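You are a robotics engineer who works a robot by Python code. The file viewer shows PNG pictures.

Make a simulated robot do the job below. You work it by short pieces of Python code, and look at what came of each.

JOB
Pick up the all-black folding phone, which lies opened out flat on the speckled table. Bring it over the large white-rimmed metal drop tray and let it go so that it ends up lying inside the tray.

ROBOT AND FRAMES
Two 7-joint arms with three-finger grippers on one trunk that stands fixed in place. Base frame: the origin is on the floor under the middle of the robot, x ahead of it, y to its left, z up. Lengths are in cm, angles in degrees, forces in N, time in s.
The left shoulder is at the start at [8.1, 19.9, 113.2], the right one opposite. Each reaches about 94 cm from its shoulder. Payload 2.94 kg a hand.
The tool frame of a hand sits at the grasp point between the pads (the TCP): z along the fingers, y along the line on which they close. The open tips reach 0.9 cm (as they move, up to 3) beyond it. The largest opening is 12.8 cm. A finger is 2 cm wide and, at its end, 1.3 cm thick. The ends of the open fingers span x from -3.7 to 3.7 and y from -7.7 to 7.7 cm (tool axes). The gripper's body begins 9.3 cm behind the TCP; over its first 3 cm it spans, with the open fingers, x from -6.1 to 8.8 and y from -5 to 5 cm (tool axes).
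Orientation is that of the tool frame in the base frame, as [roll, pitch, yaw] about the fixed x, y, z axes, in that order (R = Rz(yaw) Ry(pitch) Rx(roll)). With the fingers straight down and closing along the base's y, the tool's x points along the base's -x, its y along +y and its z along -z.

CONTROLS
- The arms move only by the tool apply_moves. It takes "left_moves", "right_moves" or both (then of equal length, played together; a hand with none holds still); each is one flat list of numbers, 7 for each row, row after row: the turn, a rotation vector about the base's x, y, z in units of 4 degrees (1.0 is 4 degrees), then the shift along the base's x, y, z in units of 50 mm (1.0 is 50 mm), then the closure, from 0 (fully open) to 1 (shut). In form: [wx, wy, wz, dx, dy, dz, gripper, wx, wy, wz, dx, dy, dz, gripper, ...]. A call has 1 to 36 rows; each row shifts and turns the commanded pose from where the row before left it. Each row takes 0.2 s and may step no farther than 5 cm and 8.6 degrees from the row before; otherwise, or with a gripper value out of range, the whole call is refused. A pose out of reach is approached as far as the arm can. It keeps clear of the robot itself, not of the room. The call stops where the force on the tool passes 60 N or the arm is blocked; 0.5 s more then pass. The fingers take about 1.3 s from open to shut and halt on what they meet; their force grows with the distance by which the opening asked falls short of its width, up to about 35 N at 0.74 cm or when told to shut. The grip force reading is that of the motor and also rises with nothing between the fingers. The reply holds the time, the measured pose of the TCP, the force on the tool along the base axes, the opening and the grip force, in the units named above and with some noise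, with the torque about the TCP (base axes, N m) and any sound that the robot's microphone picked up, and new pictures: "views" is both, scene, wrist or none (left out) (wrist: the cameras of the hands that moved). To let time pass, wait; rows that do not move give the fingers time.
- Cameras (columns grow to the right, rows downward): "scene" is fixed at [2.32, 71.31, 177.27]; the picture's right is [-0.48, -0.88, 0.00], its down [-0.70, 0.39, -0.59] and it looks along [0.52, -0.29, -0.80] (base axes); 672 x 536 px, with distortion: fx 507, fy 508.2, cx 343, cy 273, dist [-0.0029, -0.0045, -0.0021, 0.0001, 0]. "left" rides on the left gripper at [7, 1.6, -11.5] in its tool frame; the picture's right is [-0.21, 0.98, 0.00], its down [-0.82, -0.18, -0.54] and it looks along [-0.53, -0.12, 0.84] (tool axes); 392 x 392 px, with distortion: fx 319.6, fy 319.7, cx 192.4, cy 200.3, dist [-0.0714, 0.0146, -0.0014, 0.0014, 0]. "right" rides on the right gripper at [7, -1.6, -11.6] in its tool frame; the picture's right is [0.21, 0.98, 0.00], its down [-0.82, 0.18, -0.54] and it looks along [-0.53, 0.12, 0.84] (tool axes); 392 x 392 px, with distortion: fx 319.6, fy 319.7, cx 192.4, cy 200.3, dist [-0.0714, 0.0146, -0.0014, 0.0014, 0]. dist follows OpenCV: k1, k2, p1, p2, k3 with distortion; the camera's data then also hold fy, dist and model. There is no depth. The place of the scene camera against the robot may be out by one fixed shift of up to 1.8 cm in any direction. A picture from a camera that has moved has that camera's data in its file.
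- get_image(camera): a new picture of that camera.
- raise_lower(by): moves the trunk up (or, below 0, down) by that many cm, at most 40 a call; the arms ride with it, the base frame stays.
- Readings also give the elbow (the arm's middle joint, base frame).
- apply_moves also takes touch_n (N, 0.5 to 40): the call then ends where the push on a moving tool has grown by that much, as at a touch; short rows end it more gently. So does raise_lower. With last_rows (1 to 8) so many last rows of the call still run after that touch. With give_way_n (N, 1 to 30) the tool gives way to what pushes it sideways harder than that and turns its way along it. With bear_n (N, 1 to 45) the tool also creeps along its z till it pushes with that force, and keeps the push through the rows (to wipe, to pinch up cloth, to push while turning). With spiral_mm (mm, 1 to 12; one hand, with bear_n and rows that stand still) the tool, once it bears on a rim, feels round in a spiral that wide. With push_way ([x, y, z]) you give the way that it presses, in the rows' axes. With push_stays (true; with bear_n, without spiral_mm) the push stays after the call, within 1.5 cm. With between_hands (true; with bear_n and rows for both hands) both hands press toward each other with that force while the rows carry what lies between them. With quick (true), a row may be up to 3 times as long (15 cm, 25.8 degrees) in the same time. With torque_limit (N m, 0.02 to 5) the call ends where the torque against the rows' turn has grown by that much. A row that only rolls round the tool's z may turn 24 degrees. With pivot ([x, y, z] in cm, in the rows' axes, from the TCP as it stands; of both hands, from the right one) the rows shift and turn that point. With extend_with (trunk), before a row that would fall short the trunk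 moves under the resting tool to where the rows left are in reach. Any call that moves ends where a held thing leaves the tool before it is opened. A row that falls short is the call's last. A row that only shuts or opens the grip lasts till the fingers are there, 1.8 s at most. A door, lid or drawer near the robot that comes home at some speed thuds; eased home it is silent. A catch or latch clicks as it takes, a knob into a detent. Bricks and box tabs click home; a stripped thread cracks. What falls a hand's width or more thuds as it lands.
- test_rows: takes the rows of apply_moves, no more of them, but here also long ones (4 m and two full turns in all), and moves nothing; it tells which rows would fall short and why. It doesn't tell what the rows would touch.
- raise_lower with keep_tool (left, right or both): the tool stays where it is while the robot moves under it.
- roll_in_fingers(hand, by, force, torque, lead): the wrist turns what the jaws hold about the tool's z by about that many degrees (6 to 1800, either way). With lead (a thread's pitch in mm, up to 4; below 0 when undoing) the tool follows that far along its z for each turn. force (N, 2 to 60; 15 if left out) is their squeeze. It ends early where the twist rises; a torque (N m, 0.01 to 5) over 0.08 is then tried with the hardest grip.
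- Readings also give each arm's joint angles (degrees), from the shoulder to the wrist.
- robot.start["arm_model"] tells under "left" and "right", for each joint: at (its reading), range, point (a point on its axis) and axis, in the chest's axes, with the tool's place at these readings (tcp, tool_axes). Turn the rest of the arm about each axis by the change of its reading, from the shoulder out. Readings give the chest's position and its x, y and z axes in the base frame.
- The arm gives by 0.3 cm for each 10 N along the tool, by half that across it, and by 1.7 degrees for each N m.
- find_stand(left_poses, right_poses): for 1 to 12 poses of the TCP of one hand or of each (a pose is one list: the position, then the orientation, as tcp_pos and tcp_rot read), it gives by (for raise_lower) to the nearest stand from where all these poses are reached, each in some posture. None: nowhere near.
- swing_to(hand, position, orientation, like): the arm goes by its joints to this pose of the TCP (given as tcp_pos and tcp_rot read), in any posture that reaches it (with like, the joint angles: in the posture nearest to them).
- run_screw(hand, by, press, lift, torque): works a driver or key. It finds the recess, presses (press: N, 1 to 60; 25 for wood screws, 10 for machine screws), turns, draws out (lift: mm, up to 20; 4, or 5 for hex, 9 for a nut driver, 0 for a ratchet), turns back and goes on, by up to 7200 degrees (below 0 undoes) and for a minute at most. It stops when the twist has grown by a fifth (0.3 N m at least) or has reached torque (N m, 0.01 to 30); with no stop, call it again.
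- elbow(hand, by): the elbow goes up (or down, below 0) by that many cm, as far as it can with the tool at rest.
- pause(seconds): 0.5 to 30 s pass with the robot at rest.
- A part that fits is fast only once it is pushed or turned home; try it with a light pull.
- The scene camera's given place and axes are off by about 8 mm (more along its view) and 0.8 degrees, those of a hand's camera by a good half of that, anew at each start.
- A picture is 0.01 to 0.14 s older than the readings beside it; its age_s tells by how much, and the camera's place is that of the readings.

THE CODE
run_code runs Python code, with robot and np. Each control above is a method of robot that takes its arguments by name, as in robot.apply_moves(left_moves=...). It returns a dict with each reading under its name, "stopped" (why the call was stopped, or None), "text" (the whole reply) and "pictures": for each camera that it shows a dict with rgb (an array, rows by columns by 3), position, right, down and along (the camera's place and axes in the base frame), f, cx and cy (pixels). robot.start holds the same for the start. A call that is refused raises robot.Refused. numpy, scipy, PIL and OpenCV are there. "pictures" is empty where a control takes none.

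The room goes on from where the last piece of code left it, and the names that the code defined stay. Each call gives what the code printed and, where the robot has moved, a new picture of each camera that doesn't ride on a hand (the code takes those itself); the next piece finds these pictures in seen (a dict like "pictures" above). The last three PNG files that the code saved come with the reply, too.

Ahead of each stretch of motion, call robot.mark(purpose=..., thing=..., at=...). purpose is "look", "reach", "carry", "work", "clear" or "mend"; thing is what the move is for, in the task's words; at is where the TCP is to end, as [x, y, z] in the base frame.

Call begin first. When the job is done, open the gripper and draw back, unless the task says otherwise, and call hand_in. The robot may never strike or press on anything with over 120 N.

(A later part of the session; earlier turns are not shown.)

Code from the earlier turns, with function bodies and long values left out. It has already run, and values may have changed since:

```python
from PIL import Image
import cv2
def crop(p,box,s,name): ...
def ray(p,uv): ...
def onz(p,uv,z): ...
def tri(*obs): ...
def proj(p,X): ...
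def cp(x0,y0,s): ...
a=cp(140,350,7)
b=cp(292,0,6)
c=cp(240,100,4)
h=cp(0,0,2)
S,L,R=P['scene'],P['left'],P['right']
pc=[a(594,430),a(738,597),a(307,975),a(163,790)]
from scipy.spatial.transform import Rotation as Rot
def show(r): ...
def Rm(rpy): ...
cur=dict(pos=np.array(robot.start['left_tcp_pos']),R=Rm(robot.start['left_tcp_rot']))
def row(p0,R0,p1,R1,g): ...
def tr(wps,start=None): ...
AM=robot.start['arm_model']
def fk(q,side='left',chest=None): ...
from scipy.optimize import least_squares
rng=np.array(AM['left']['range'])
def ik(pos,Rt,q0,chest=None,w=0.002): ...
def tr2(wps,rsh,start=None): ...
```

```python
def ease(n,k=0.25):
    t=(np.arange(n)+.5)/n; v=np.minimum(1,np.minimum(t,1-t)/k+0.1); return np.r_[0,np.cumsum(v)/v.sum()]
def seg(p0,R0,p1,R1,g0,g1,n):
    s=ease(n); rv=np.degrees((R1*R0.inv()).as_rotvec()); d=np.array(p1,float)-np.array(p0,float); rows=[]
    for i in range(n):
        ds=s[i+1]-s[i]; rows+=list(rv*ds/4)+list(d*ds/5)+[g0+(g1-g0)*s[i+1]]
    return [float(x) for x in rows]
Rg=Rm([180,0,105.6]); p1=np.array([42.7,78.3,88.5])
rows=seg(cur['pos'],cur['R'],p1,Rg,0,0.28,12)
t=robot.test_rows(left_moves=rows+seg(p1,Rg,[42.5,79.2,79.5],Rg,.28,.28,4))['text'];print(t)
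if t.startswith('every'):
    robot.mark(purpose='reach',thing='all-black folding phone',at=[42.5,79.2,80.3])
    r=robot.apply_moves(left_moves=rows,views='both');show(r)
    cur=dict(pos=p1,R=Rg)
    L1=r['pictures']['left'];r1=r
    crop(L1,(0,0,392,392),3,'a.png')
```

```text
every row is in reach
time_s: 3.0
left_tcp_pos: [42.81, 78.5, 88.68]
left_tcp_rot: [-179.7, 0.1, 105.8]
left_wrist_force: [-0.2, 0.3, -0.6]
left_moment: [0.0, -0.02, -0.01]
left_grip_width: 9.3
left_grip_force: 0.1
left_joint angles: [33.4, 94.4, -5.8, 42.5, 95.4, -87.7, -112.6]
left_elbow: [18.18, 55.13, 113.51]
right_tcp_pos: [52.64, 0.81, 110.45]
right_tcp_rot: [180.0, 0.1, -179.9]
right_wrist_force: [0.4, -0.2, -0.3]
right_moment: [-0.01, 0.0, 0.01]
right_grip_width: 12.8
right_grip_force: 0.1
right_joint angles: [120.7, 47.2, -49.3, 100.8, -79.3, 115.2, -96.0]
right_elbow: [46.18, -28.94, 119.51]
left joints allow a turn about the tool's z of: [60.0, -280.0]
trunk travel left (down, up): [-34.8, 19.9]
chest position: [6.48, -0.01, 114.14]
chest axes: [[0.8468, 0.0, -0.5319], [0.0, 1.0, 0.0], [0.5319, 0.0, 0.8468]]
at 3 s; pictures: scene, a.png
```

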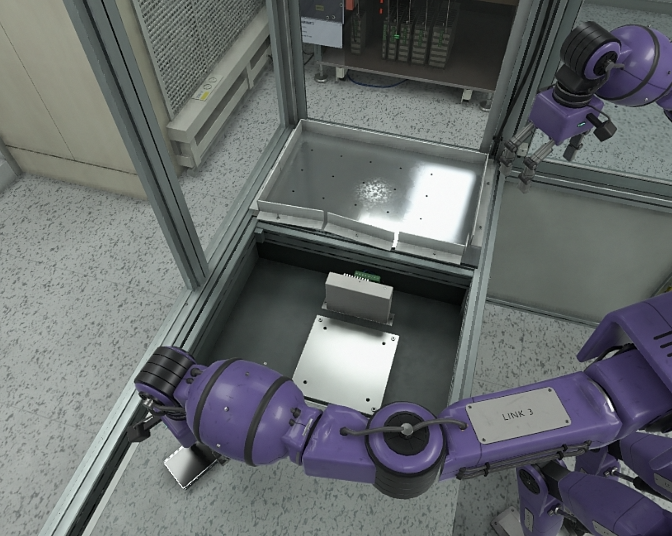

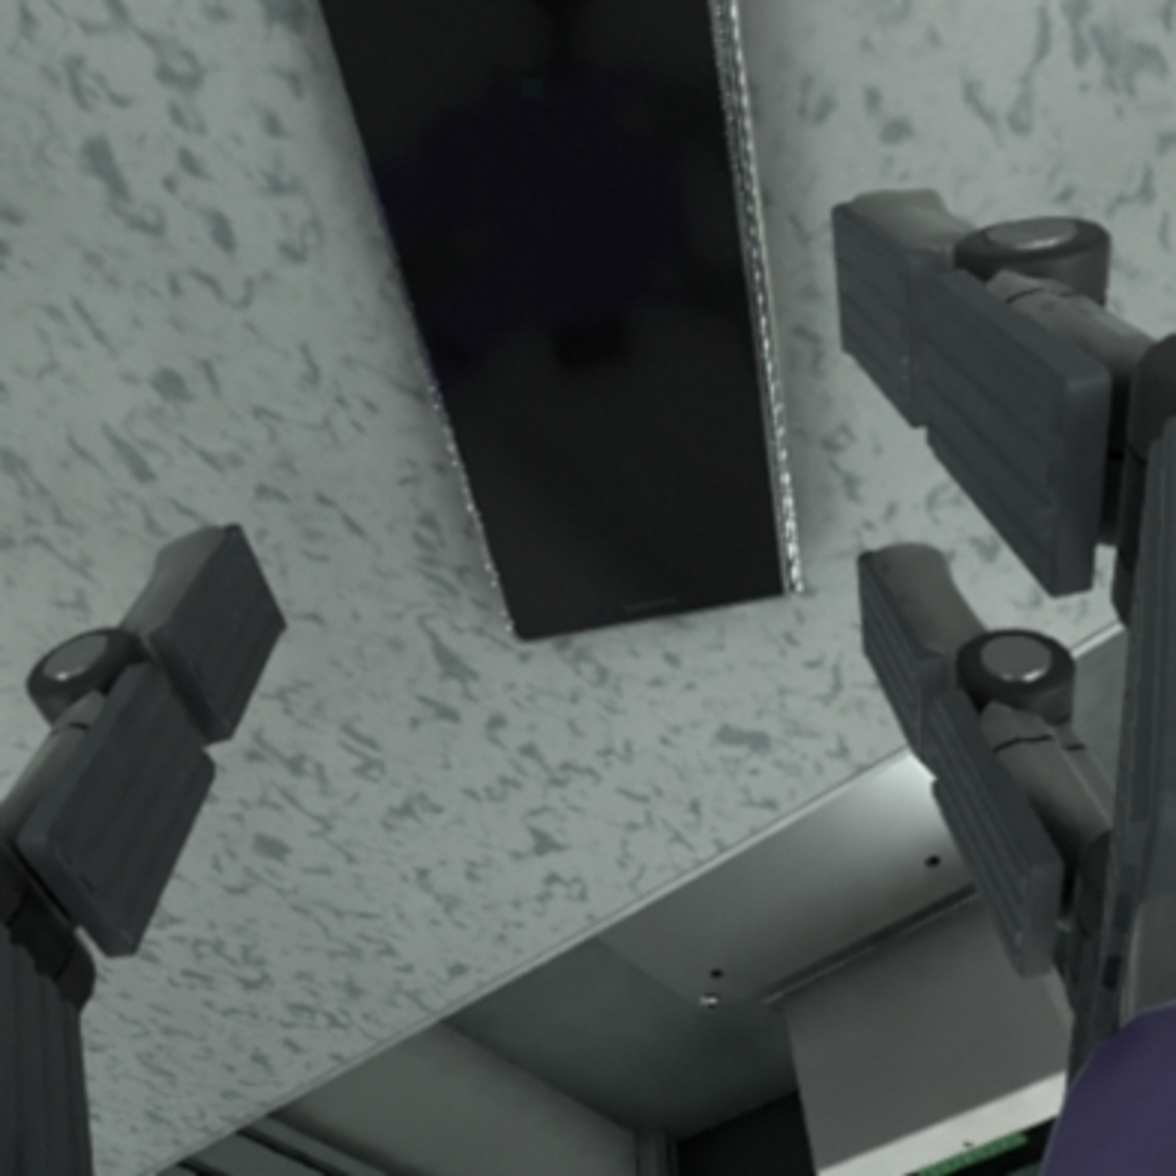

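```python
L1=robot.get_image(camera='left')['pictures']['left']
k=cp(0,0,3)
print({kk:v for kk,v in L1.items() if kk!='rgb'})
print('speaker',tri((L1,k(652,604)),(L,b(346,224))),tri((L1,k(652,604)),(S,a(648,520))))
print('corner',tri((L1,k(515,642)),(L,b(274,62))))
print('blot',tri((L1,k(745,738)),(L,b(66,425))),tri((L1,k(745,738)),(S,a(785,365))))
for z in (77.5,78.5,79.5):
    E=np.array([onz(L1,k(*q),z) for q in [(320,0),(513,642),(792,594),(722,0)]])
    print(z,E.round(2).tolist(),'tool',Rg.inv().apply(E-r1['left_tcp_pos']).round(2).tolist())
# fingertip inner edges
Rt=Rm(r1['left_tcp_rot'])
def tip(p,uv,y,r):
    Rt=Rm(r['left_tcp_rot']);o,d=ray(p,uv);o=Rt.inv().apply(o-r['left_tcp_pos']);d=Rt.inv().apply(d);return (o+d*(y-o[1])/d[1]).round(2)
for q,y in [((238,526),-4.65),((287,625),-4.65),((833,208),4.65),((842,350),4.65),((860,555),4.65),((863,645),4.65)]:
    print(tip(L1,k(*q),y,r1))
crop(L1,(140,100,300,270),7,'a.png')
crop(r1['pictures']['scene'],(240,100,520,290),4,'c.png')
```

```text
{'position': array([42.42, 85.64, 99.88]), 'right': array([ 0.9983,  0.0582, -0.002 ]), 'down': array([ 0.05  , -0.8384,  0.5429]), 'along': array([ 0.03  , -0.542 , -0.8398]), 'f': 319.6, 'cx': 192.4, 'cy': 200.3, 'fy': 319.7, 'dist': array([-0.0714,  0.0146, -0.0014,  0.0014,  0.    ]), 'model': 'radial', 'age_s': 0.018}
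speaker (array([44.72, 73.33, 80.69]), [np.float64(0.13), np.float64(0.13)]) (array([44.34, 73.12, 79.73]), [np.float64(0.7), np.float64(0.7)])
corner (array([41.52, 71.95, 80.58]), [np.float64(0.09), np.float64(0.09)])
blot (array([47.9 , 68.09, 79.26]), [np.float64(0.21), np.float64(0.21)]) (array([47.4 , 68.04, 78.7 ]), [np.float64(0.87), np.float64(0.87)])
77.5 [[37.14, 85.35, 77.5], [41.42, 69.74, 77.5], [49.1, 71.82, 77.5], [45.25, 85.77, 77.5]] tool [[8.12, -3.62, 11.18], [-8.07, -3.69, 11.18], [-8.12, 4.26, 11.18], [6.35, 4.3, 11.18]]
78.5 [[37.37, 85.36, 78.5], [41.47, 70.45, 78.5], [48.8, 72.44, 78.5], [45.12, 85.77, 78.5]] tool [[8.07, -3.39, 10.18], [-7.39, -3.46, 10.18], [-7.45, 4.14, 10.18], [6.38, 4.18, 10.18]]
79.5 [[37.61, 85.37, 79.5], [41.51, 71.16, 79.5], [48.5, 73.06, 79.5], [45.0, 85.76, 79.5]] tool [[8.02, -3.16, 9.18], [-6.72, -3.22, 9.18], [-6.77, 4.02, 9.18], [6.41, 4.06, 9.18]]
[ 1.69 -4.65  0.9 ]
[-0.14 -4.65  1.  ]
[3.55 4.65 3.69]
[1.27 4.65 3.89]
[-2.52  4.65  3.69]
[-4.77  4.65  3.99]
at 3 s; pictures: a.png, c.png
```

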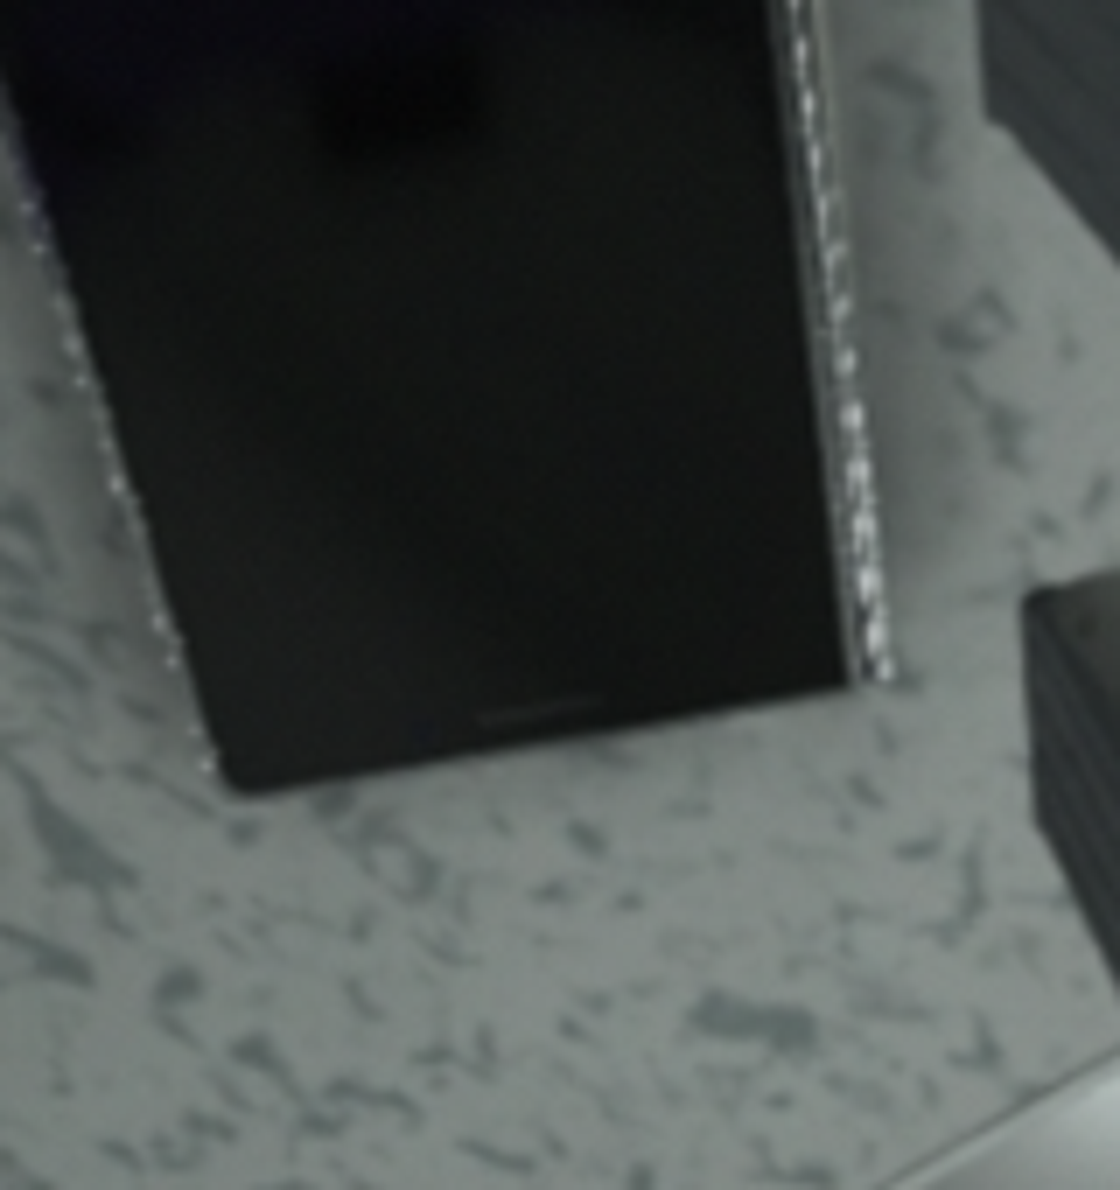

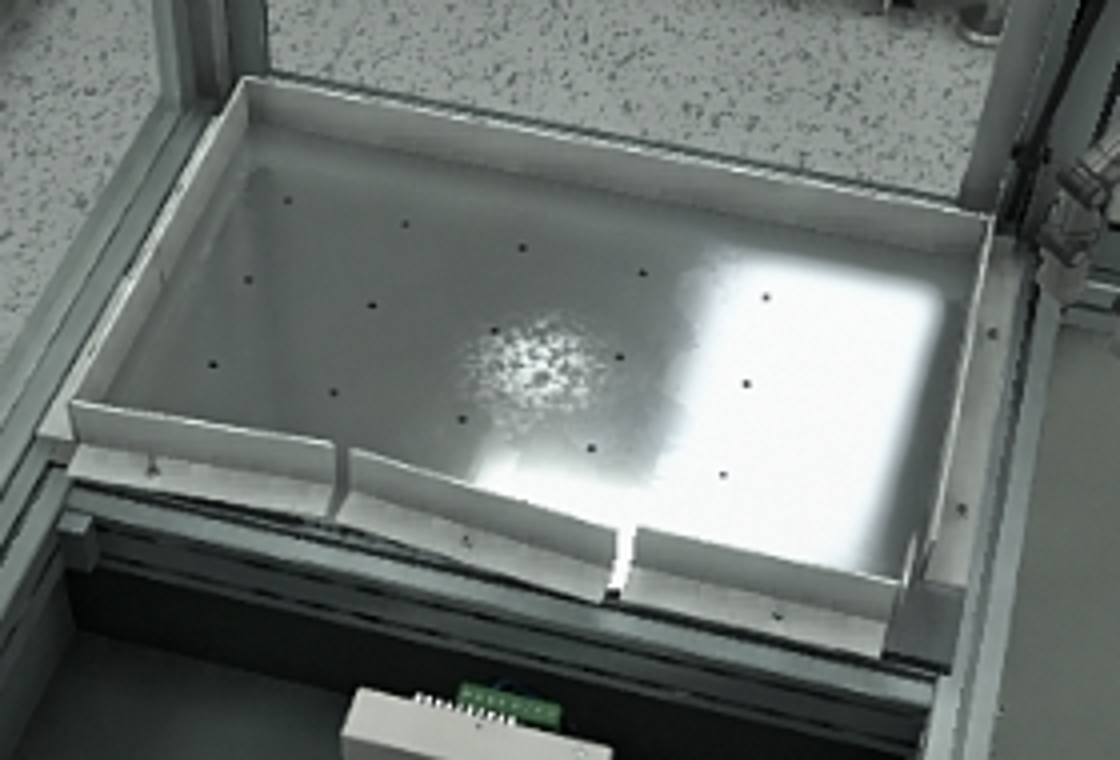

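```python
ri=robot.get_image(camera='left');L1=ri['pictures']['left'];print(ri['text'][:200])
# automatic table matches through a plane warp
def ortho(p,z,x0,x1,y0,y1,res=0.05):
    xs=np.arange(x0,x1,res);ys=np.arange(y0,y1,res);X,Y=np.meshgrid(xs,ys)
    uv=proj(p,np.c_[X.ravel(),Y.ravel(),np.full(X.size,z)]).reshape(X.shape+(2,)).astype(np.float32)
    return cv2.remap(p['rgb'],uv[...,0],uv[...,1],cv2.INTER_CUBIC)
box=(32,56,60,90)
O=[ortho(p,79.2,*box) for p in (L,L1,S)]
Image.fromarray(np.hstack(O)[::-1]).save('a.png')
G=[cv2.cvtColor(o,cv2.COLOR_RGB2GRAY).astype(np.float32) for o in O]
G=[cv2.GaussianBlur(g,(0,0),1.5)-cv2.GaussianBlur(g,(0,0),12) for g in G]
M=[]
for x,y in [(39,63),(42,64),(39,67),(42,68),(45,67),(48,69),(39,70),(50,71),(51,78),(35,74),(35,80),(49,83)]:
    i,j=int((y-box[2])/.05),int((x-box[0])/.05);t=G[1][i-28:i+28,j-28:j+28];ob={'L1':proj(L1,[x,y,79.2])[0]}
    for n,gi,p in (('L',0,L),('S',2,S)):
        w=G[gi][i-58:i+58,j-58:j+58];res=cv2.matchTemplate(w,t,cv2.TM_CCOEFF_NORMED);_,mx,_,loc=cv2.minMaxLoc(res)
        d=(np.array(loc)-30)*.05;print(x,y,n,round(mx,2),d.round(2),end=' | ')
        if mx>0.7: ob[n]=proj(p,[x+d[0],y+d[1],79.2])[0]
    print();M.append(((x,y),ob))
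```

```text
taken
39 63 L 0.21 [ 0.35 -0.8 ] | 39 63 S 0.91 [-1.45  0.6 ] | 
42 64 L 0.98 [-0.15  0.2 ] | 42 64 S 0.92 [-1.5  0.5] | 
39 67 L 0.35 [-0.8 -1.5] | 39 67 S 0.92 [-1.4  0.4] | 
42 68 L 0.88 [-0.15  0.15] | 42 68 S 0.93 [-1.5   0.35] | 
45 67 L 0.97 [-0.25  0.15] | 45 67 S 0.63 [-1.5  0.3] | 
48 69 L 0.98 [-0.35  0.1 ] | 48 69 S 0.57 [-1.5   0.15] | 
39 70 L 0.18 [0.05 0.05] | 39 70 S 0.96 [-1.4  0.3] | 
50 71 L 0.39 [-1.25 -1.5 ] | 50 71 S 0.36 [ 0.1  -0.35] | 
51 78 L 0.21 [-0.4  1.5] | 51 78 S 0.3 [ 0.85 -1.5 ] | 
35 74 L 0.21 [ 0.95 -1.45] | 35 74 S 0.4 [1.5 1.2] | 
35 80 L 0.0 [-1.5 -1.5] | 35 80 S 0.93 [-1.  -0.2] | 
49 83 L 1.0 [-0.95  0.5 ] | 49 83 S 0.32 [ 1.2  -1.15] |
at 3 s; pictures: a.png
```

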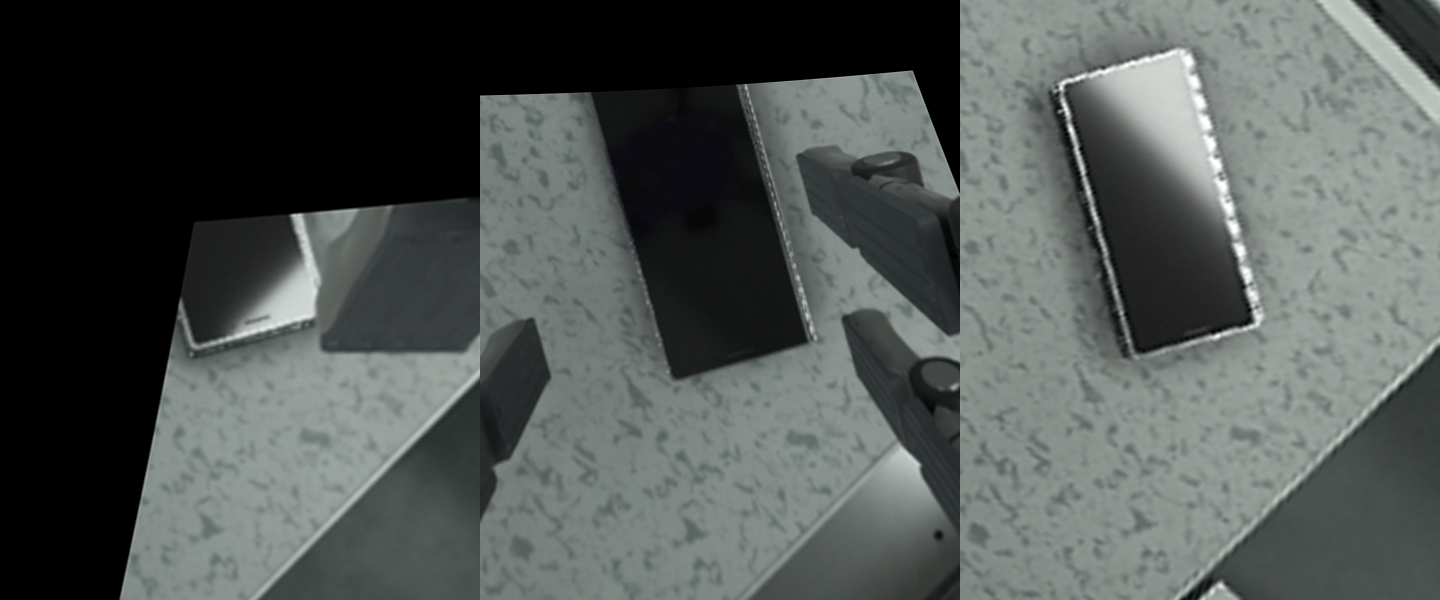

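```python
cams={'S':(S,0),'L':(L,1),'L1':(L1,1),'R':(R,2)}
def adj(p,e):
    A=np.stack([p['right'],p['down'],p['along']],1);B=A@Rot.from_rotvec(np.radians(e[3:])).as_matrix()
    q=dict(p);q['position']=p['position']+A@e[:3];q['right'],q['down'],q['along']=B.T;return q
pts=[]
for (x,y),ob in M:
    if (x,y)==(49,83) or len(ob)<2: continue
    pts.append(('table',ob))
pts.append(('speaker',{'S':a(648,520),'L':b(346,224),'L1':cp(140,100,7)(540,710)}))
pts.append(('table',{'S':a(785,365),'L':b(66,425),'L1':k(745,738)}))
pts.append(('tc',{'S':a(285,102),'L':b(503,968)}))
pts.append(('ph1',{'L':h(175,259),'L1':k(716,973),'R':h(700,195)}))
pts.append(('ps1',{'L':h(149,266),'L1':k(709,1000),'R':h(674,188)}))
pts.append(('ph2',{'L':h(316,336),'L1':k(933,861)}))
pts.append(('nl',{'S':c(70,403),'L':h(412,682)}))
pts.append(('nr',{'S':c(903,583),'R':h(476,261)}))
pts.append(('fr',{'S':c(992,217),'R':h(88,474)}))
for s_,r_ in [((723,474),(442,422)),((747,383),(357,467)),((766,297),(279,510)),((591,448),(493,490)),((620,357),(409,529)),((643,273),(335,566)),((462,419),(534,549)),((495,330),(455,583)),((334,392),(571,600))]:
    pts.append(('hole',{'S':c(*s_),'R':h(*r_)}))
pts[-1][1]['L']=h(170,624)
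pts.append(('hole',{'S':c(213,365),'L':h(248,652)}))
pts.append(('hole',{'S':c(248,280),'L':h(216,690)}))
for n,ob in pts[-3:]: print(tri(*[(cams[kk][0],v) for kk,v in ob.items()]))
print(proj(L,[onz(S,c(*q),79.5) for q in [(213,365),(334,392),(462,419),(248,280)]])*2+1)
```

```text
(array([86.58, 26.5 , 81.79]), [np.float64(3.8), np.float64(1.5), np.float64(4.01)])
(array([85.58, 35.66, 87.2 ]), [np.float64(3.65), np.float64(3.65)])
(array([91.26, 30.35, 87.04]), [np.float64(3.82), np.float64(3.82)])
[[315.62281126 669.27125272]
 [244.81300876 641.53457396]
 [166.00084092 610.85133881]
 [283.38724176 707.13308081]]
at 3 s; pictures: none, as the robot has not moved
```

```python
pts=pts[:-2]
pts[-1][1]['L']=h(248,652);pts[-2][1]['L']=h(170,624)
pts.append(('hole',{'S':c(213,365),'L':h(318,678)}))
pts.append(('hole',{'S':c(248,280),'L':h(287,714)}))
X0=np.array([tri(*[(cams[kk][0],v) for kk,v in ob.items()])[0] for n,ob in pts])
# tool pose from L1's nominal mount
Am=np.array([[-0.215,0.9766,0],[-0.8215,-0.1813,-0.5405],[-0.528,-0.1158,0.8414]]).T
A1=np.stack([L1['right'],L1['down'],L1['along']],1);Rt1=A1@np.linalg.inv(Am)
mount=Rm(robot.start['left_tcp_rot']).inv().apply(L['position']-robot.start['left_tcp_pos']);print(mount)
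t1=L1['position']-Rt1@mount;print(t1)
tips=[((238,526),(1,-4.65)),((287,625),(-1,-4.65)),((833,208),(3.7,4.65)),((842,350),(1.7,4.65)),((860,555),(-1.7,4.65)),((863,645),(-3.7,4.65))]
def res(v):
    E=v[:18].reshape(3,6);zt,zh,zf=v[18:21];X=v[21:].reshape(-1,3);o=[]
    C={kk:adj(p,E[i]) for kk,(p,i) in cams.items()}
    for (n,ob),x in zip(pts,X):
        for kk,uv in ob.items(): o+=list((proj(C[kk],x)[0]-uv)/(0.5 if kk=='S' else 1.0))
        if n=='table': o.append((x[2]-zt)/.03)
        if n=='hole': o.append((x[2]-zh)/.05)
    for uv,(x,y) in tips: o+=list((proj(C['L1'],t1+Rt1@[x,y,zf])[0]-k(*uv))/2)
    o+=list(E[0]/[1,1,1.2,.6,.6,.6])+list(E[1]/[.3,.3,.4,.35,.35,.35])+list(E[2]/[.3,.3,.4,.35,.35,.35])
    return np.array(o)
s=least_squares(res,np.r_[np.zeros(18),79,79,2,X0.ravel()])
E=s.x[:18].reshape(3,6);print(E.round(2),s.x[18:21],np.sqrt(np.mean(s.fun**2)),np.sqrt(np.diag(np.linalg.inv(s.jac.T@s.jac)))[18:21])
for (n,ob),x in zip(pts,s.x[21:].reshape(-1,3)):
    if n!='table':print(n,x.round(2))
Sa,L1a=adj(S,E[0]),adj(L1,E[1])
zs=[x[2] for (n,ob),x in zip(pts,s.x[21:].reshape(-1,3)) if n=='speaker'][0]
C=np.array([onz(Sa,q,zs) for q in pc]);print(C.round(2),C.mean(0))
Ee=np.array([onz(L1a,k(*q),zs) for q in [(320,0),(511,642),(800,592),(735,0)]]);print(Ee.round(2),Rg.inv().apply(Ee-t1).round(2))
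```

```text
[  6.96257249   1.48760514 -11.31742088]
[42.85300279 78.50289107 88.58358749]
[[ 1.18 -1.5   1.37  0.04 -1.19  0.63]
 [ 0.56  0.17 -0.01 -0.63 -0.11  0.26]
 [-0.34  0.03  0.28 -0.16 -0.37  0.57]] [80.28994469 77.39478795  1.53484429] 1.4726706780171006 [0.31876128 0.44733321 0.31304367]
speaker [45.28 73.43 81.62]
tc [63.33 78.37 80.34]
ph1 [55.03 31.02 61.29]
ps1 [54.98 28.22 61.46]
ph2 [66.6  42.36 61.14]
nl [96.51 46.11 83.55]
nr [59.12  7.63 81.53]
fr [ 83.9  -18.9   80.35]
hole [74.83  9.64 77.4 ]
hole [81.03  3.52 77.4 ]
hole [87.5  -2.56 77.39]
hole [81.15 16.   77.4 ]
hole [87.48  9.7  77.4 ]
hole [93.92  3.69 77.39]
hole [87.73 22.17 77.4 ]
hole [93.6  16.49 77.32]
hole [94.5  28.33 77.43]
hole [101.33  34.31  77.41]
hole [107.88  28.4   77.41]
[[48.46 73.79 81.62]
 [42.09 72.03 81.62]
 [38.37 85.48 81.62]
 [44.71 87.38 81.62]] [43.40810084 79.67043205 81.61689908]
[[38.68 85.12 81.62]
 [42.08 72.19 81.62]
 [48.66 73.95 81.62]
 [45.55 85.45 81.62]] [[ 7.49 -2.24  6.97]
 [-5.87 -2.44  6.97]
 [-5.94  4.37  6.97]
 [ 5.96  4.47  6.97]]
at 3 s; pictures: none, as the robot has not moved
```

```python
def res(v,verbose=False):
    E=v[:18].reshape(3,6);zt,zh,zf=v[18:21];N=v[21:39].reshape(3,6);X=v[39:].reshape(-1,3);o=[]
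    C={kk:adj(p,E[i]) for kk,(p,i) in cams.items()};Cm=C['L1']
    for j,kk in enumerate(['L','L1','R']): C[kk]=adj(C[kk],N[j])
    for (n,ob),x in zip(pts,X):
        for kk,uv in ob.items():
            d=proj(C[kk],x)[0]-uv;o+=list(d/(0.5 if kk=='S' else 0.8))
            if verbose and np.abs(d).max()>0.9: print(n,kk,d.round(1))
        if n=='table': o.append((x[2]-zt)/.03)
        if n=='hole': o.append((x[2]-zh)/.3)
    for uv,(x,y) in tips:
        d=proj(Cm,t1+Rt1@[x,y,zf])[0]-k(*uv);o+=list(d/4)
        if verbose: print('tip',d.round(1))
    o+=list(E[0]/[1,1,1.2,.6,.6,.6])+list(E[1]/[.3,.3,.4,.35,.35,.35])+list(E[2]/[.3,.3,.4,.35,.35,.35])+list((N/[.08,.08,.08,.12,.12,.12]).ravel())
    return C if verbose else np.array(o)
s=least_squares(res,np.r_[np.zeros(18),79,79,2,np.zeros(18),X0.ravel()],loss='soft_l1',f_scale=2)
CC=res(s.x,True)
print(s.x[:18].reshape(3,6).round(2),s.x[18:21],np.sqrt(np.mean(s.fun**2)))
XX=s.x[39:].reshape(-1,3)
for (n,ob),x in zip(pts,XX):
    if n!='table':print(n,x.round(2))
zs=[x[2] for (n,ob),x in zip(pts,XX) if n=='speaker'][0]
C=np.array([onz(CC['S'],q,zs) for q in pc]);print(C.round(2),C.mean(0))
Ee=np.array([onz(CC['L1'],k(*q),zs) for q in [(320,0),(511,642),(800,592),(735,0)]]);print(Rg.inv().apply(Ee-t1).round(2))
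```

```text
hole S [-1.   0.9]
hole L [-10.6  18.2]
hole L [ 0.6 -0.9]
tip [ 0.5 -1.3]
tip [0.5 0.5]
tip [-0.2 -3.1]
tip [ 0.9 -1.1]
tip [ 0.2 -0.6]
tip [1.6 2.7]
[[-0.27 -1.48  1.02  0.06 -0.54  0.16]
 [ 0.44 -0.02  0.4  -0.42  0.25  0.43]
 [-0.21  0.16 -0.17 -0.28 -0.13  0.33]] [80.0087316  78.27436908  1.99579543] 1.9346006035547838
speaker [45.2  73.61 81.45]
tc [63.14 78.52 80.27]
ph1 [54.95 31.64 61.12]
ps1 [54.91 28.84 61.25]
ph2 [66.38 42.92 61.13]
nl [97.62 46.05 82.27]
nr [58.96  7.82 82.24]
fr [ 83.26 -18.2   81.74]
hole [74.47  9.92 78.26]
hole [80.64  3.84 78.29]
hole [87.18 -2.24 78.21]
hole [80.69 16.31 78.31]
hole [87.03 10.03 78.26]
hole [93.48  4.04 78.24]
hole [87.15 22.5  78.31]
hole [93.76 16.43 77.86]
hole [93.53 28.82 78.44]
hole [100.07  34.89  78.39]
hole [106.58  29.04  78.37]
[[48.39 73.96 81.45]
 [42.04 72.21 81.45]
 [38.26 85.66 81.45]
 [44.58 87.54 81.45]] [43.31520139 79.84424144 81.45224562]
[[ 7.46 -2.23  7.13]
 [-5.65 -2.41  7.13]
 [-5.75  4.27  7.13]
 [ 5.96  4.37  7.13]]
at 3 s; pictures: none, as the robot has not moved
```

```python
pts[-5][1]['L']=pts[-4][1].pop('L')
s=least_squares(res,s.x,loss='soft_l1',f_scale=2)
CC=res(s.x,True);E=s.x[:18].reshape(3,6)
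print(E.round(2),s.x[18:21],np.sqrt(np.mean(s.fun**2)),np.sqrt(np.diag(np.linalg.inv(s.jac.T@s.jac)))[18:21])
XX=s.x[39:].reshape(-1,3)
for (n,ob),x in zip(pts,XX):
    if n!='table':print(n,x.round(2))
zs=[x[2] for (n,ob),x in zip(pts,XX) if n=='speaker'][0]
C=np.array([onz(CC['S'],q,zs) for q in pc]);print(C.round(2),C.mean(0))
Ee=np.array([onz(CC['L1'],k(*q),zs) for q in [(320,0),(511,642),(800,592),(735,0)]]);print(Rg.inv().apply(Ee-t1).round(2))
for g in ([43.5,79.7],[43.7,79.0],[43.85,78.5]):
    print(g,tr([(g+[84],Rg),(g+[80.5],Rg),([44,76,92],Rg)]))
```

```text
tip [ 1.1 -1.2]
tip [0.9 0.5]
tip [-0.  -2.8]
tip [ 1.1 -1. ]
tip [ 0.3 -0.7]
tip [1.6 2.6]
[[-0.86 -1.63  0.76  0.01 -0.24 -0.02]
 [ 0.39 -0.11  0.49 -0.45  0.38  0.49]
 [-0.14  0.16 -0.31 -0.38 -0.06  0.21]] [79.90681101 78.73599408  2.14425055] 0.3456702795659253 [0.37070918 0.53563428 0.38253532]
speaker [45.2  73.65 81.37]
tc [63.1  78.55 80.25]
ph1 [54.94 31.82 61.14]
ps1 [54.91 29.01 61.25]
ph2 [66.35 43.07 61.17]
nl [97.68 46.05 82.16]
nr [58.84  7.86 82.64]
fr [ 82.74 -17.78  82.58]
hole [74.26  9.99 78.71]
hole [80.39  3.96 78.78]
hole [86.87 -2.08 78.74]
hole [80.45 16.38 78.73]
hole [86.75 10.14 78.72]
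hole [93.15  4.19 78.73]
hole [86.86 22.56 78.76]
hole [93.14 16.39 78.75]
hole [93.27 28.94 78.73]
hole [99.63 35.04 78.74]
hole [106.14  29.21  78.7 ]
[[48.39 74.01 81.37]
 [42.04 72.26 81.37]
 [38.24 85.74 81.37]
 [44.56 87.61 81.37]] [43.30465843 79.90546023 81.3650199 ]
[[ 7.49 -2.22  7.22]
 [-5.6  -2.4   7.22]
 [-5.71  4.27  7.22]
 [ 5.99  4.36  7.22]]
[43.5, 79.7] every row is in reach
[43.7, 79.0] every row is in reach
[43.85, 78.5] every row is in reach
at 3 s; pictures: scene
```

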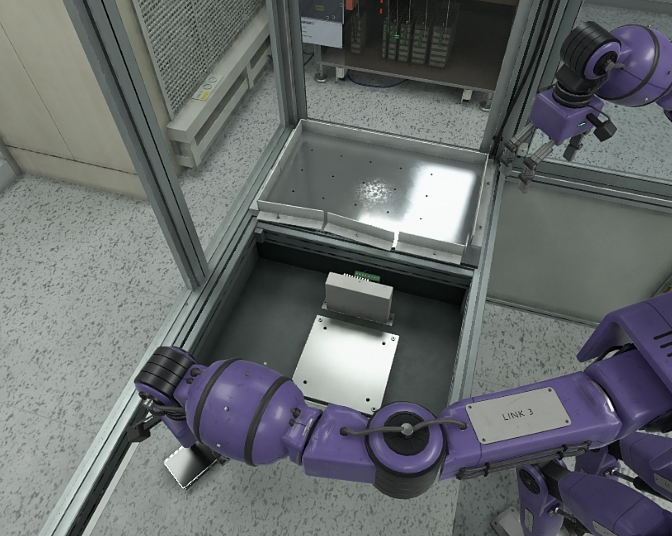

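```python
D=np.array([[.35,.5,-1.2],[.3,.4,-1.8],[.1,.14,-1.7],[0,0,-1.05]])
rows=[float(x) for d in D for x in [0,0,-0.3/4/4,*(d/5),0.28]]
robot.mark(purpose='reach',thing='all-black folding phone',at=[43.6,79.5,82.8])
r=robot.apply_moves(left_moves=rows,views='both',touch_n=6);show(r);r2=r
L2=robot.get_image(camera='left')['pictures']['left'];crop(L2,(0,0,392,392),3,'a.png')
```

```text
time_s: 6.0
left_tcp_pos: [43.5, 79.53, 83.7]
left_tcp_rot: [179.5, 0.0, 105.2]
left_wrist_force: [0.3, 1.2, 1.4]
left_moment: [0.09, -0.08, 0.01]
left_grip_width: 9.33
left_grip_force: 0.2
left_joint angles: [44.0, 87.8, -10.8, 34.1, 88.0, -85.6, -117.6]
left_elbow: [21.14, 54.37, 109.84]
right_tcp_pos: [52.62, 0.78, 110.44]
right_tcp_rot: [180.0, 0.1, -179.9]
right_wrist_force: [0.2, -0.5, 0.4]
right_moment: [0.01, -0.05, -0.01]
right_grip_width: 12.8
right_grip_force: 0.0
right_joint angles: [120.7, 47.1, -49.3, 100.8, -79.3, 115.2, -96.0]
right_elbow: [46.18, -28.94, 119.51]
left joints allow a turn about the tool's z of: [50.0, -290.0]
trunk travel left (down, up): [-34.8, 19.9]
chest position: [6.46, -0.04, 114.14]
chest axes: [[0.8469, 0.0001, -0.5318], [0.0, 1.0, 0.0002], [0.5318, -0.0002, 0.8469]]
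stopped in row 4 (left hand): the force on the tool changed by as much as was asked; the commanded pose now lies on the row's line, as far along as the tool got
at 6 s; pictures: scene, a.png
```

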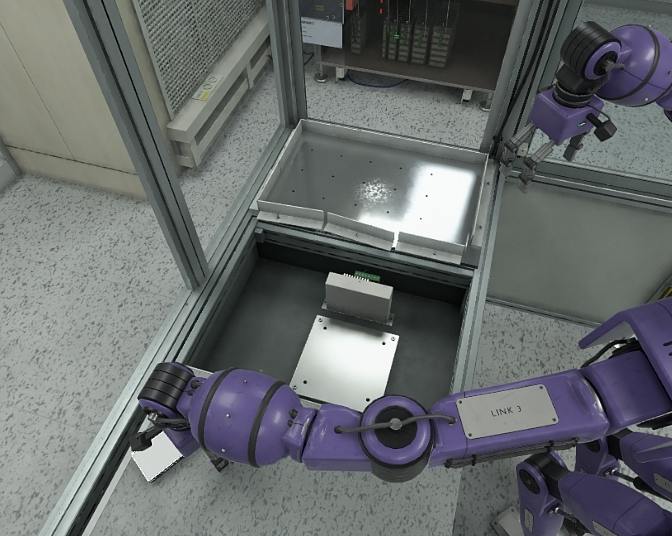

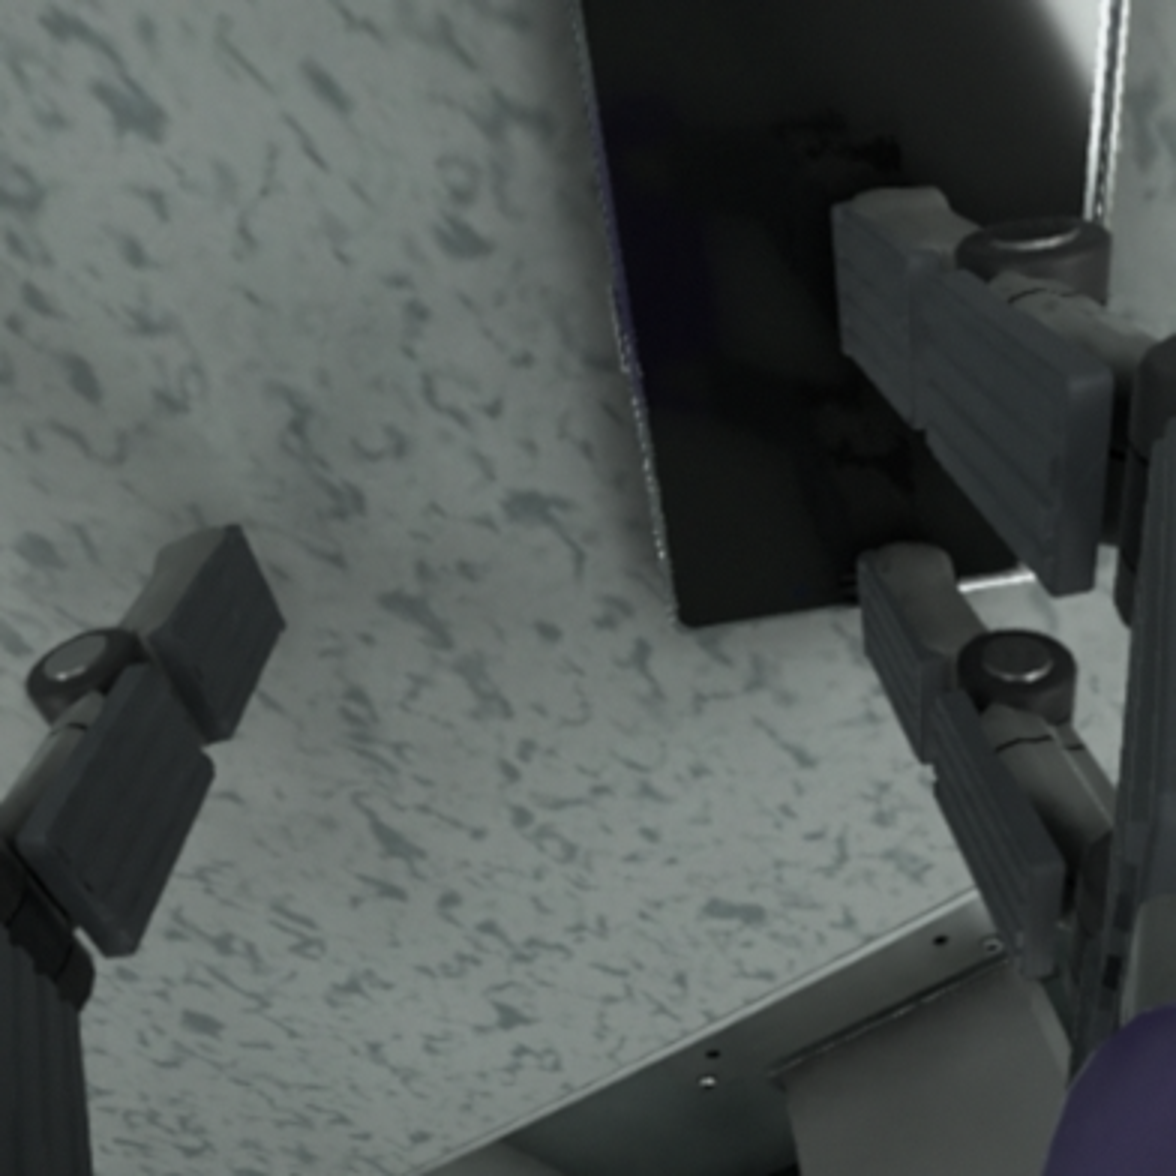

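```python
L2a=adj(L2,E[1]);S2=robot.get_image(camera='scene')['pictures']['scene'];S2a=adj(S2,E[0])
Ee=np.array([onz(L2a,k(*q),zs) for q in [(577,0),(676,628),(1030,580),(1114,0),(1097,215)]]);print(Ee.round(2))
print(Rm(r2['left_tcp_rot']).inv().apply(Ee-r2['left_tcp_pos']).round(2))
u=Ee[0]-Ee[1];u/=np.linalg.norm(u);hd=np.degrees(np.arctan2(u[1],u[0]));v=np.array([u[1],-u[0],0])
print(hd,(Ee-Ee[1])@v,(Ee-Ee[1])@u)
cen=Ee[1]+u*7.03+v*3.3;print(cen)
print('blot',onz(L2a,k(735,910),79.9),onz(CC['L1'],k(745,738),79.9))
print(proj(S2a,[cen+u*7.03-v*3.3,cen+u*7.03+v*3.3]))
crop(S2,(100,390,240,510),7,'a.png')
L2b=robot.get_image(camera='left')['pictures']['left']
Image.fromarray(np.hstack([r2['pictures']['left']['rgb'],L2['rgb'],L2b['rgb']])).save('b.png')
```

```text
[[43.69 86.41 81.37]
 [45.82 77.31 81.37]
 [51.7  78.5  81.37]
 [50.28 86.84 81.37]
 [50.89 84.32 81.37]]
[[ 6.59  1.97  2.35]
 [-2.75  1.64  2.35]
 [-3.15  7.62  2.4 ]
 [ 5.28  8.44  2.41]
 [ 2.68  8.36  2.41]]
103.18053940446298 [-6.38260597e-17  0.00000000e+00  5.99643323e+00  6.51680483e+00
  6.52737087e+00] [ 9.34682981  0.         -0.18379365  8.26227253  5.6680449 ]
[47.43211284 84.9083407  81.3650199 ]
blot [48.35174398 68.23365583 79.9       ] [48.33188917 68.51626937 79.9       ]
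[[147.81028216 481.12443706]
 [130.26442595 453.67901895]]
at 6 s; pictures: a.png, b.png
```

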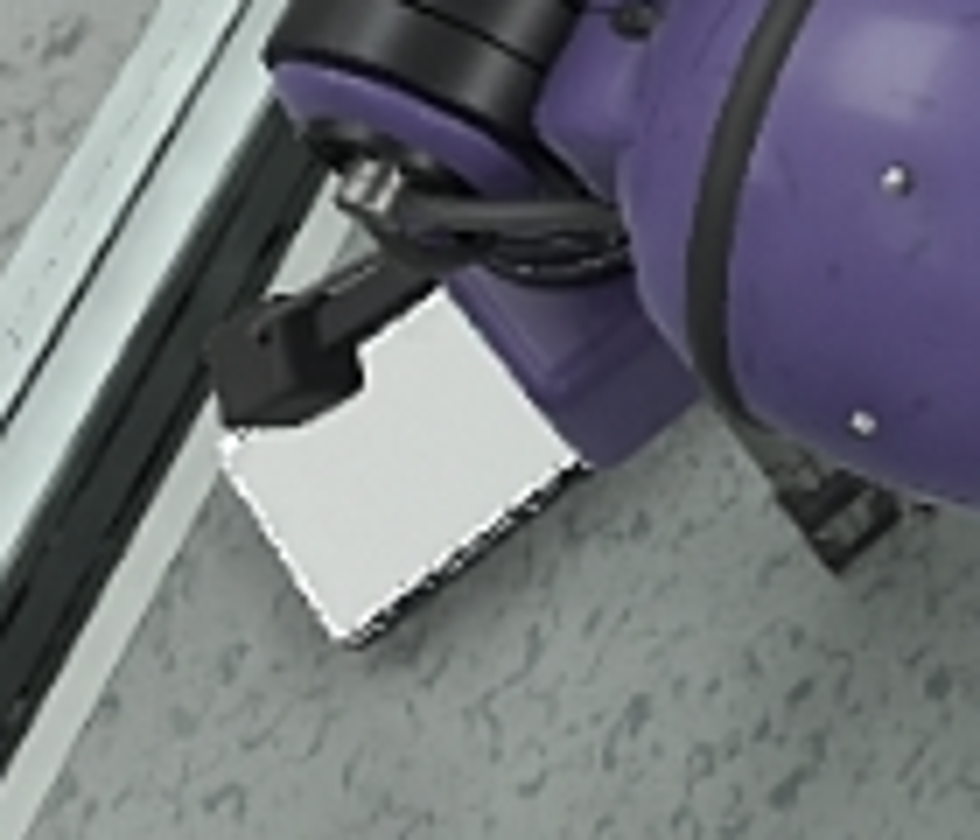

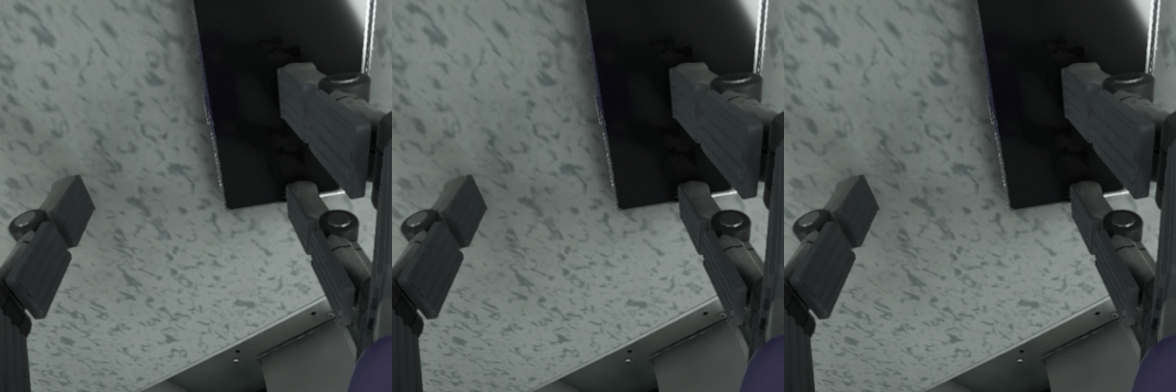

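```python
cur=dict(pos=np.array(r2['left_tcp_pos']),R=Rm([180,0,105.3]))
def lean(deg,heading): 
    hh=np.radians(heading);return Rot.from_rotvec(np.radians(deg)*np.array([np.sin(hh),-np.cos(hh),0]))
print(lean(10,59).apply([0,0,-1]))
for off in (0,3):
  for tl in (0,4,7,10,13,16):
    Rr=lean(tl,59)*Rm([180,0,hd]);g=cen-u*off;g[2]=80.4;g=g-Rr.apply([0,0,2.7])
    print(off,tl,g.round(1),tr([(g,Rr)])[:230],'|',robot.find_stand(left_poses=[[float(x) for x in np.r_[g,Rr.as_euler('xyz',degrees=True)]]])['text'])
```

```text
[ 0.08943542  0.14884554 -0.98480775]
0 0 [47.4 84.9 83.1] left hand would fall short: row 1 (row 1: the arm is stretched; short by 5.0 cm and 2.0 degrees; no clear posture reaches the last pose from here; it does with the tool turned by [26.0, -16.0, 0.0] degrees about the base axes; wit | by: None
0 4 [47.3 84.7 83.1] left hand would fall short: row 1 (row 1: the arm is stretched; short by 4.2 cm and 3.0 degrees; no clear posture reaches the last pose from here; it does with the tool turned by [26.0, -16.0, 0.0] degrees about the base axes; wit | by: None
0 7 [47.3 84.6 83.1] left hand would fall short: row 1 (row 1: the arm is stretched; short by 3.2 cm and 4.0 degrees; no clear posture reaches the last pose from here; it does with the tool turned by [29.0, 7.0, 2.0] degrees about the base axes; with  | by: None
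0 10 [47.2 84.5 83.1] left hand would fall short: row 1 (row 1: the arm is stretched; short by 1.0 cm and 2.0 degrees; the last pose is in reach with the trunk moved by -5.0 cm; with extend_with the robot looks for a place from which the rows are in re | by: None
0 13 [47.1 84.4 83. ] every row is in reach | by: None
0 16 [47.  84.3 83. ] every row is in reach | by: None
3 0 [48.1 82.  83.1] left hand would fall short: row 1 (row 1: the arm is stretched; short by 3.2 cm and 1.0 degrees; no clear posture reaches the last pose from here; it does with the tool turned by [26.0, -16.0, 0.0] degrees about the base axes; wit | by: None
3 4 [48.  81.8 83.1] left hand would fall short: row 1 (row 1: the arm is stretched; short by 1.7 cm and 1.0 degrees; the last pose is in reach with the trunk moved by -10.0 cm; with extend_with the robot looks for a place from which the rows are in r | by: None
3 7 [47.9 81.7 83.1] every row is in reach | by: None
3 10 [47.9 81.6 83.1] every row is in reach | by: None
3 13 [47.8 81.5 83. ] every row is in reach | by: -10.0
3 16 [47.7 81.3 83. ] every row is in reach | by: -10.0
at 6 s; pictures: scene
```

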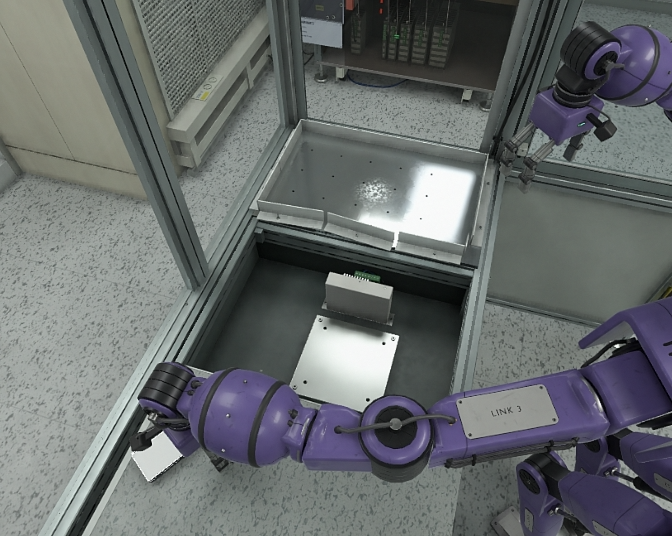

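```python
dr=np.array([-3.9,-5.6,0]);dr/=np.linalg.norm(dr)
rows=[float(x) for d in (0,0.3,0.7,0.8,0.7) for x in [0,0,0,*(dr*d/5),0.28]]
robot.mark(purpose='mend',thing='all-black folding phone',at=[39.6,73.9,83.6])
r=robot.apply_moves(left_moves=rows,views='both',bear_n=7,push_stays=True);show(r);r3=r
L3=robot.get_image(camera='left')['pictures']['left'];crop(L3,(0,0,392,392),3,'a.png')
```

```text
time_s: 7.5
left_tcp_pos: [42.14, 77.45, 83.74]
left_tcp_rot: [179.4, -0.1, 105.6]
left_wrist_force: [1.6, 1.6, 7.3]
left_still pressing with: 7
left_moment: [0.07, -0.42, 0.12]
left_grip_width: 9.37
left_grip_force: 3.6
left_joint angles: [24.8, 91.7, -1.9, 47.8, 96.5, -81.3, -110.0]
left_elbow: [16.56, 55.71, 111.71]
right_tcp_pos: [52.63, 0.78, 110.43]
right_tcp_rot: [180.0, 0.0, -179.9]
right_wrist_force: [0.1, 0.4, 0.2]
right_moment: [0.0, 0.03, 0.0]
right_grip_width: 12.8
right_grip_force: 0.1
right_joint angles: [120.7, 47.1, -49.3, 100.8, -79.3, 115.2, -96.0]
right_elbow: [46.18, -28.94, 119.51]
left joints allow a turn about the tool's z of: [60.0, -280.0]
trunk travel left (down, up): [-34.8, 19.9]
chest position: [6.46, -0.05, 114.14]
chest axes: [[0.8469, 0.0002, -0.5318], [0.0, 1.0, 0.0003], [0.5318, -0.0003, 0.8469]]
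at 8 s; pictures: scene, a.png
```

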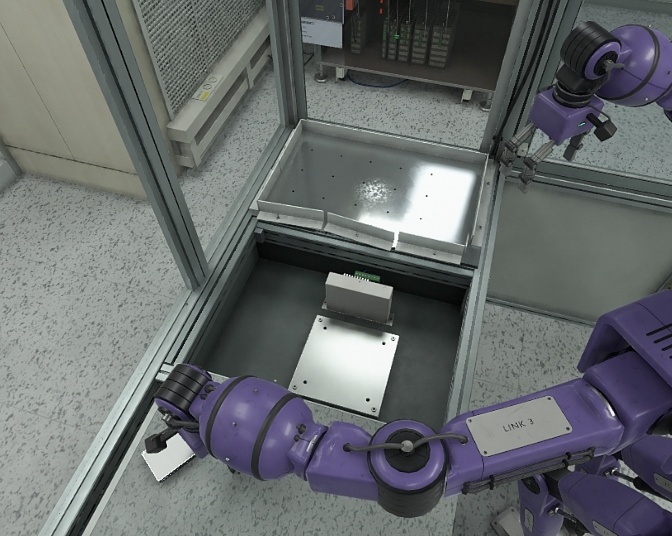

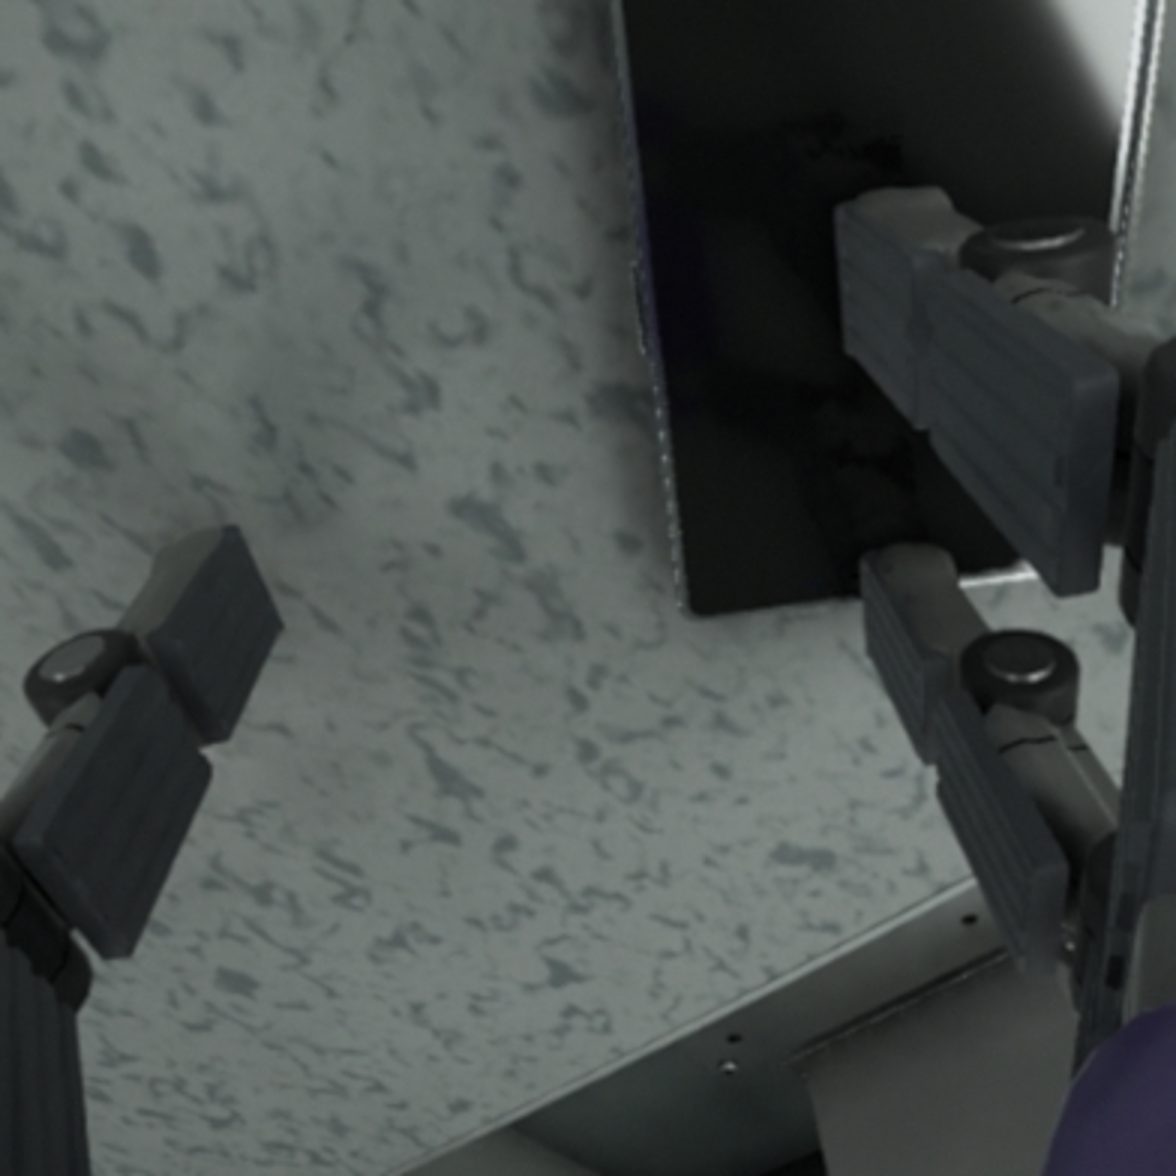

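```python
rows=[float(x) for d in (0.6,1.1,1.3,1.2,0.6) for x in [0,0,0,*(dr*d/5),0.28]]
robot.mark(purpose='mend',thing='all-black folding phone',at=[39.4,73.5,83.7])
r=robot.apply_moves(left_moves=rows,views='both',bear_n=6);show(r);r4=r
L4=robot.get_image(camera='left')['pictures']['left'];crop(L4,(0,0,392,392),3,'a.png')
```

```text
time_s: 9.0
left_tcp_pos: [39.45, 73.41, 83.6]
left_tcp_rot: [179.3, 0.0, 105.7]
left_wrist_force: [1.0, 2.6, 6.8]
left_moment: [0.05, -0.39, 0.17]
left_grip_width: 9.37
left_grip_force: 2.5
left_joint angles: [-8.2, 93.7, 22.3, 65.5, 101.6, -75.1, -100.6]
left_elbow: [11.19, 56.33, 115.13]
right_tcp_pos: [52.63, 0.78, 110.44]
right_tcp_rot: [180.0, 0.0, -179.9]
right_wrist_force: [0.4, -0.6, 0.5]
right_moment: [-0.03, 0.0, -0.02]
right_grip_width: 12.8
right_grip_force: 0.0
right_joint angles: [120.7, 47.1, -49.3, 100.7, -79.3, 115.2, -96.0]
right_elbow: [46.18, -28.94, 119.51]
left joints allow a turn about the tool's z of: [70.0, -280.0]
trunk travel left (down, up): [-34.8, 19.9]
chest position: [6.46, -0.04, 114.14]
chest axes: [[0.8469, 0.0002, -0.5318], [0.0, 1.0, 0.0003], [0.5318, -0.0002, 0.8469]]
at 9 s; pictures: scene, a.png
```

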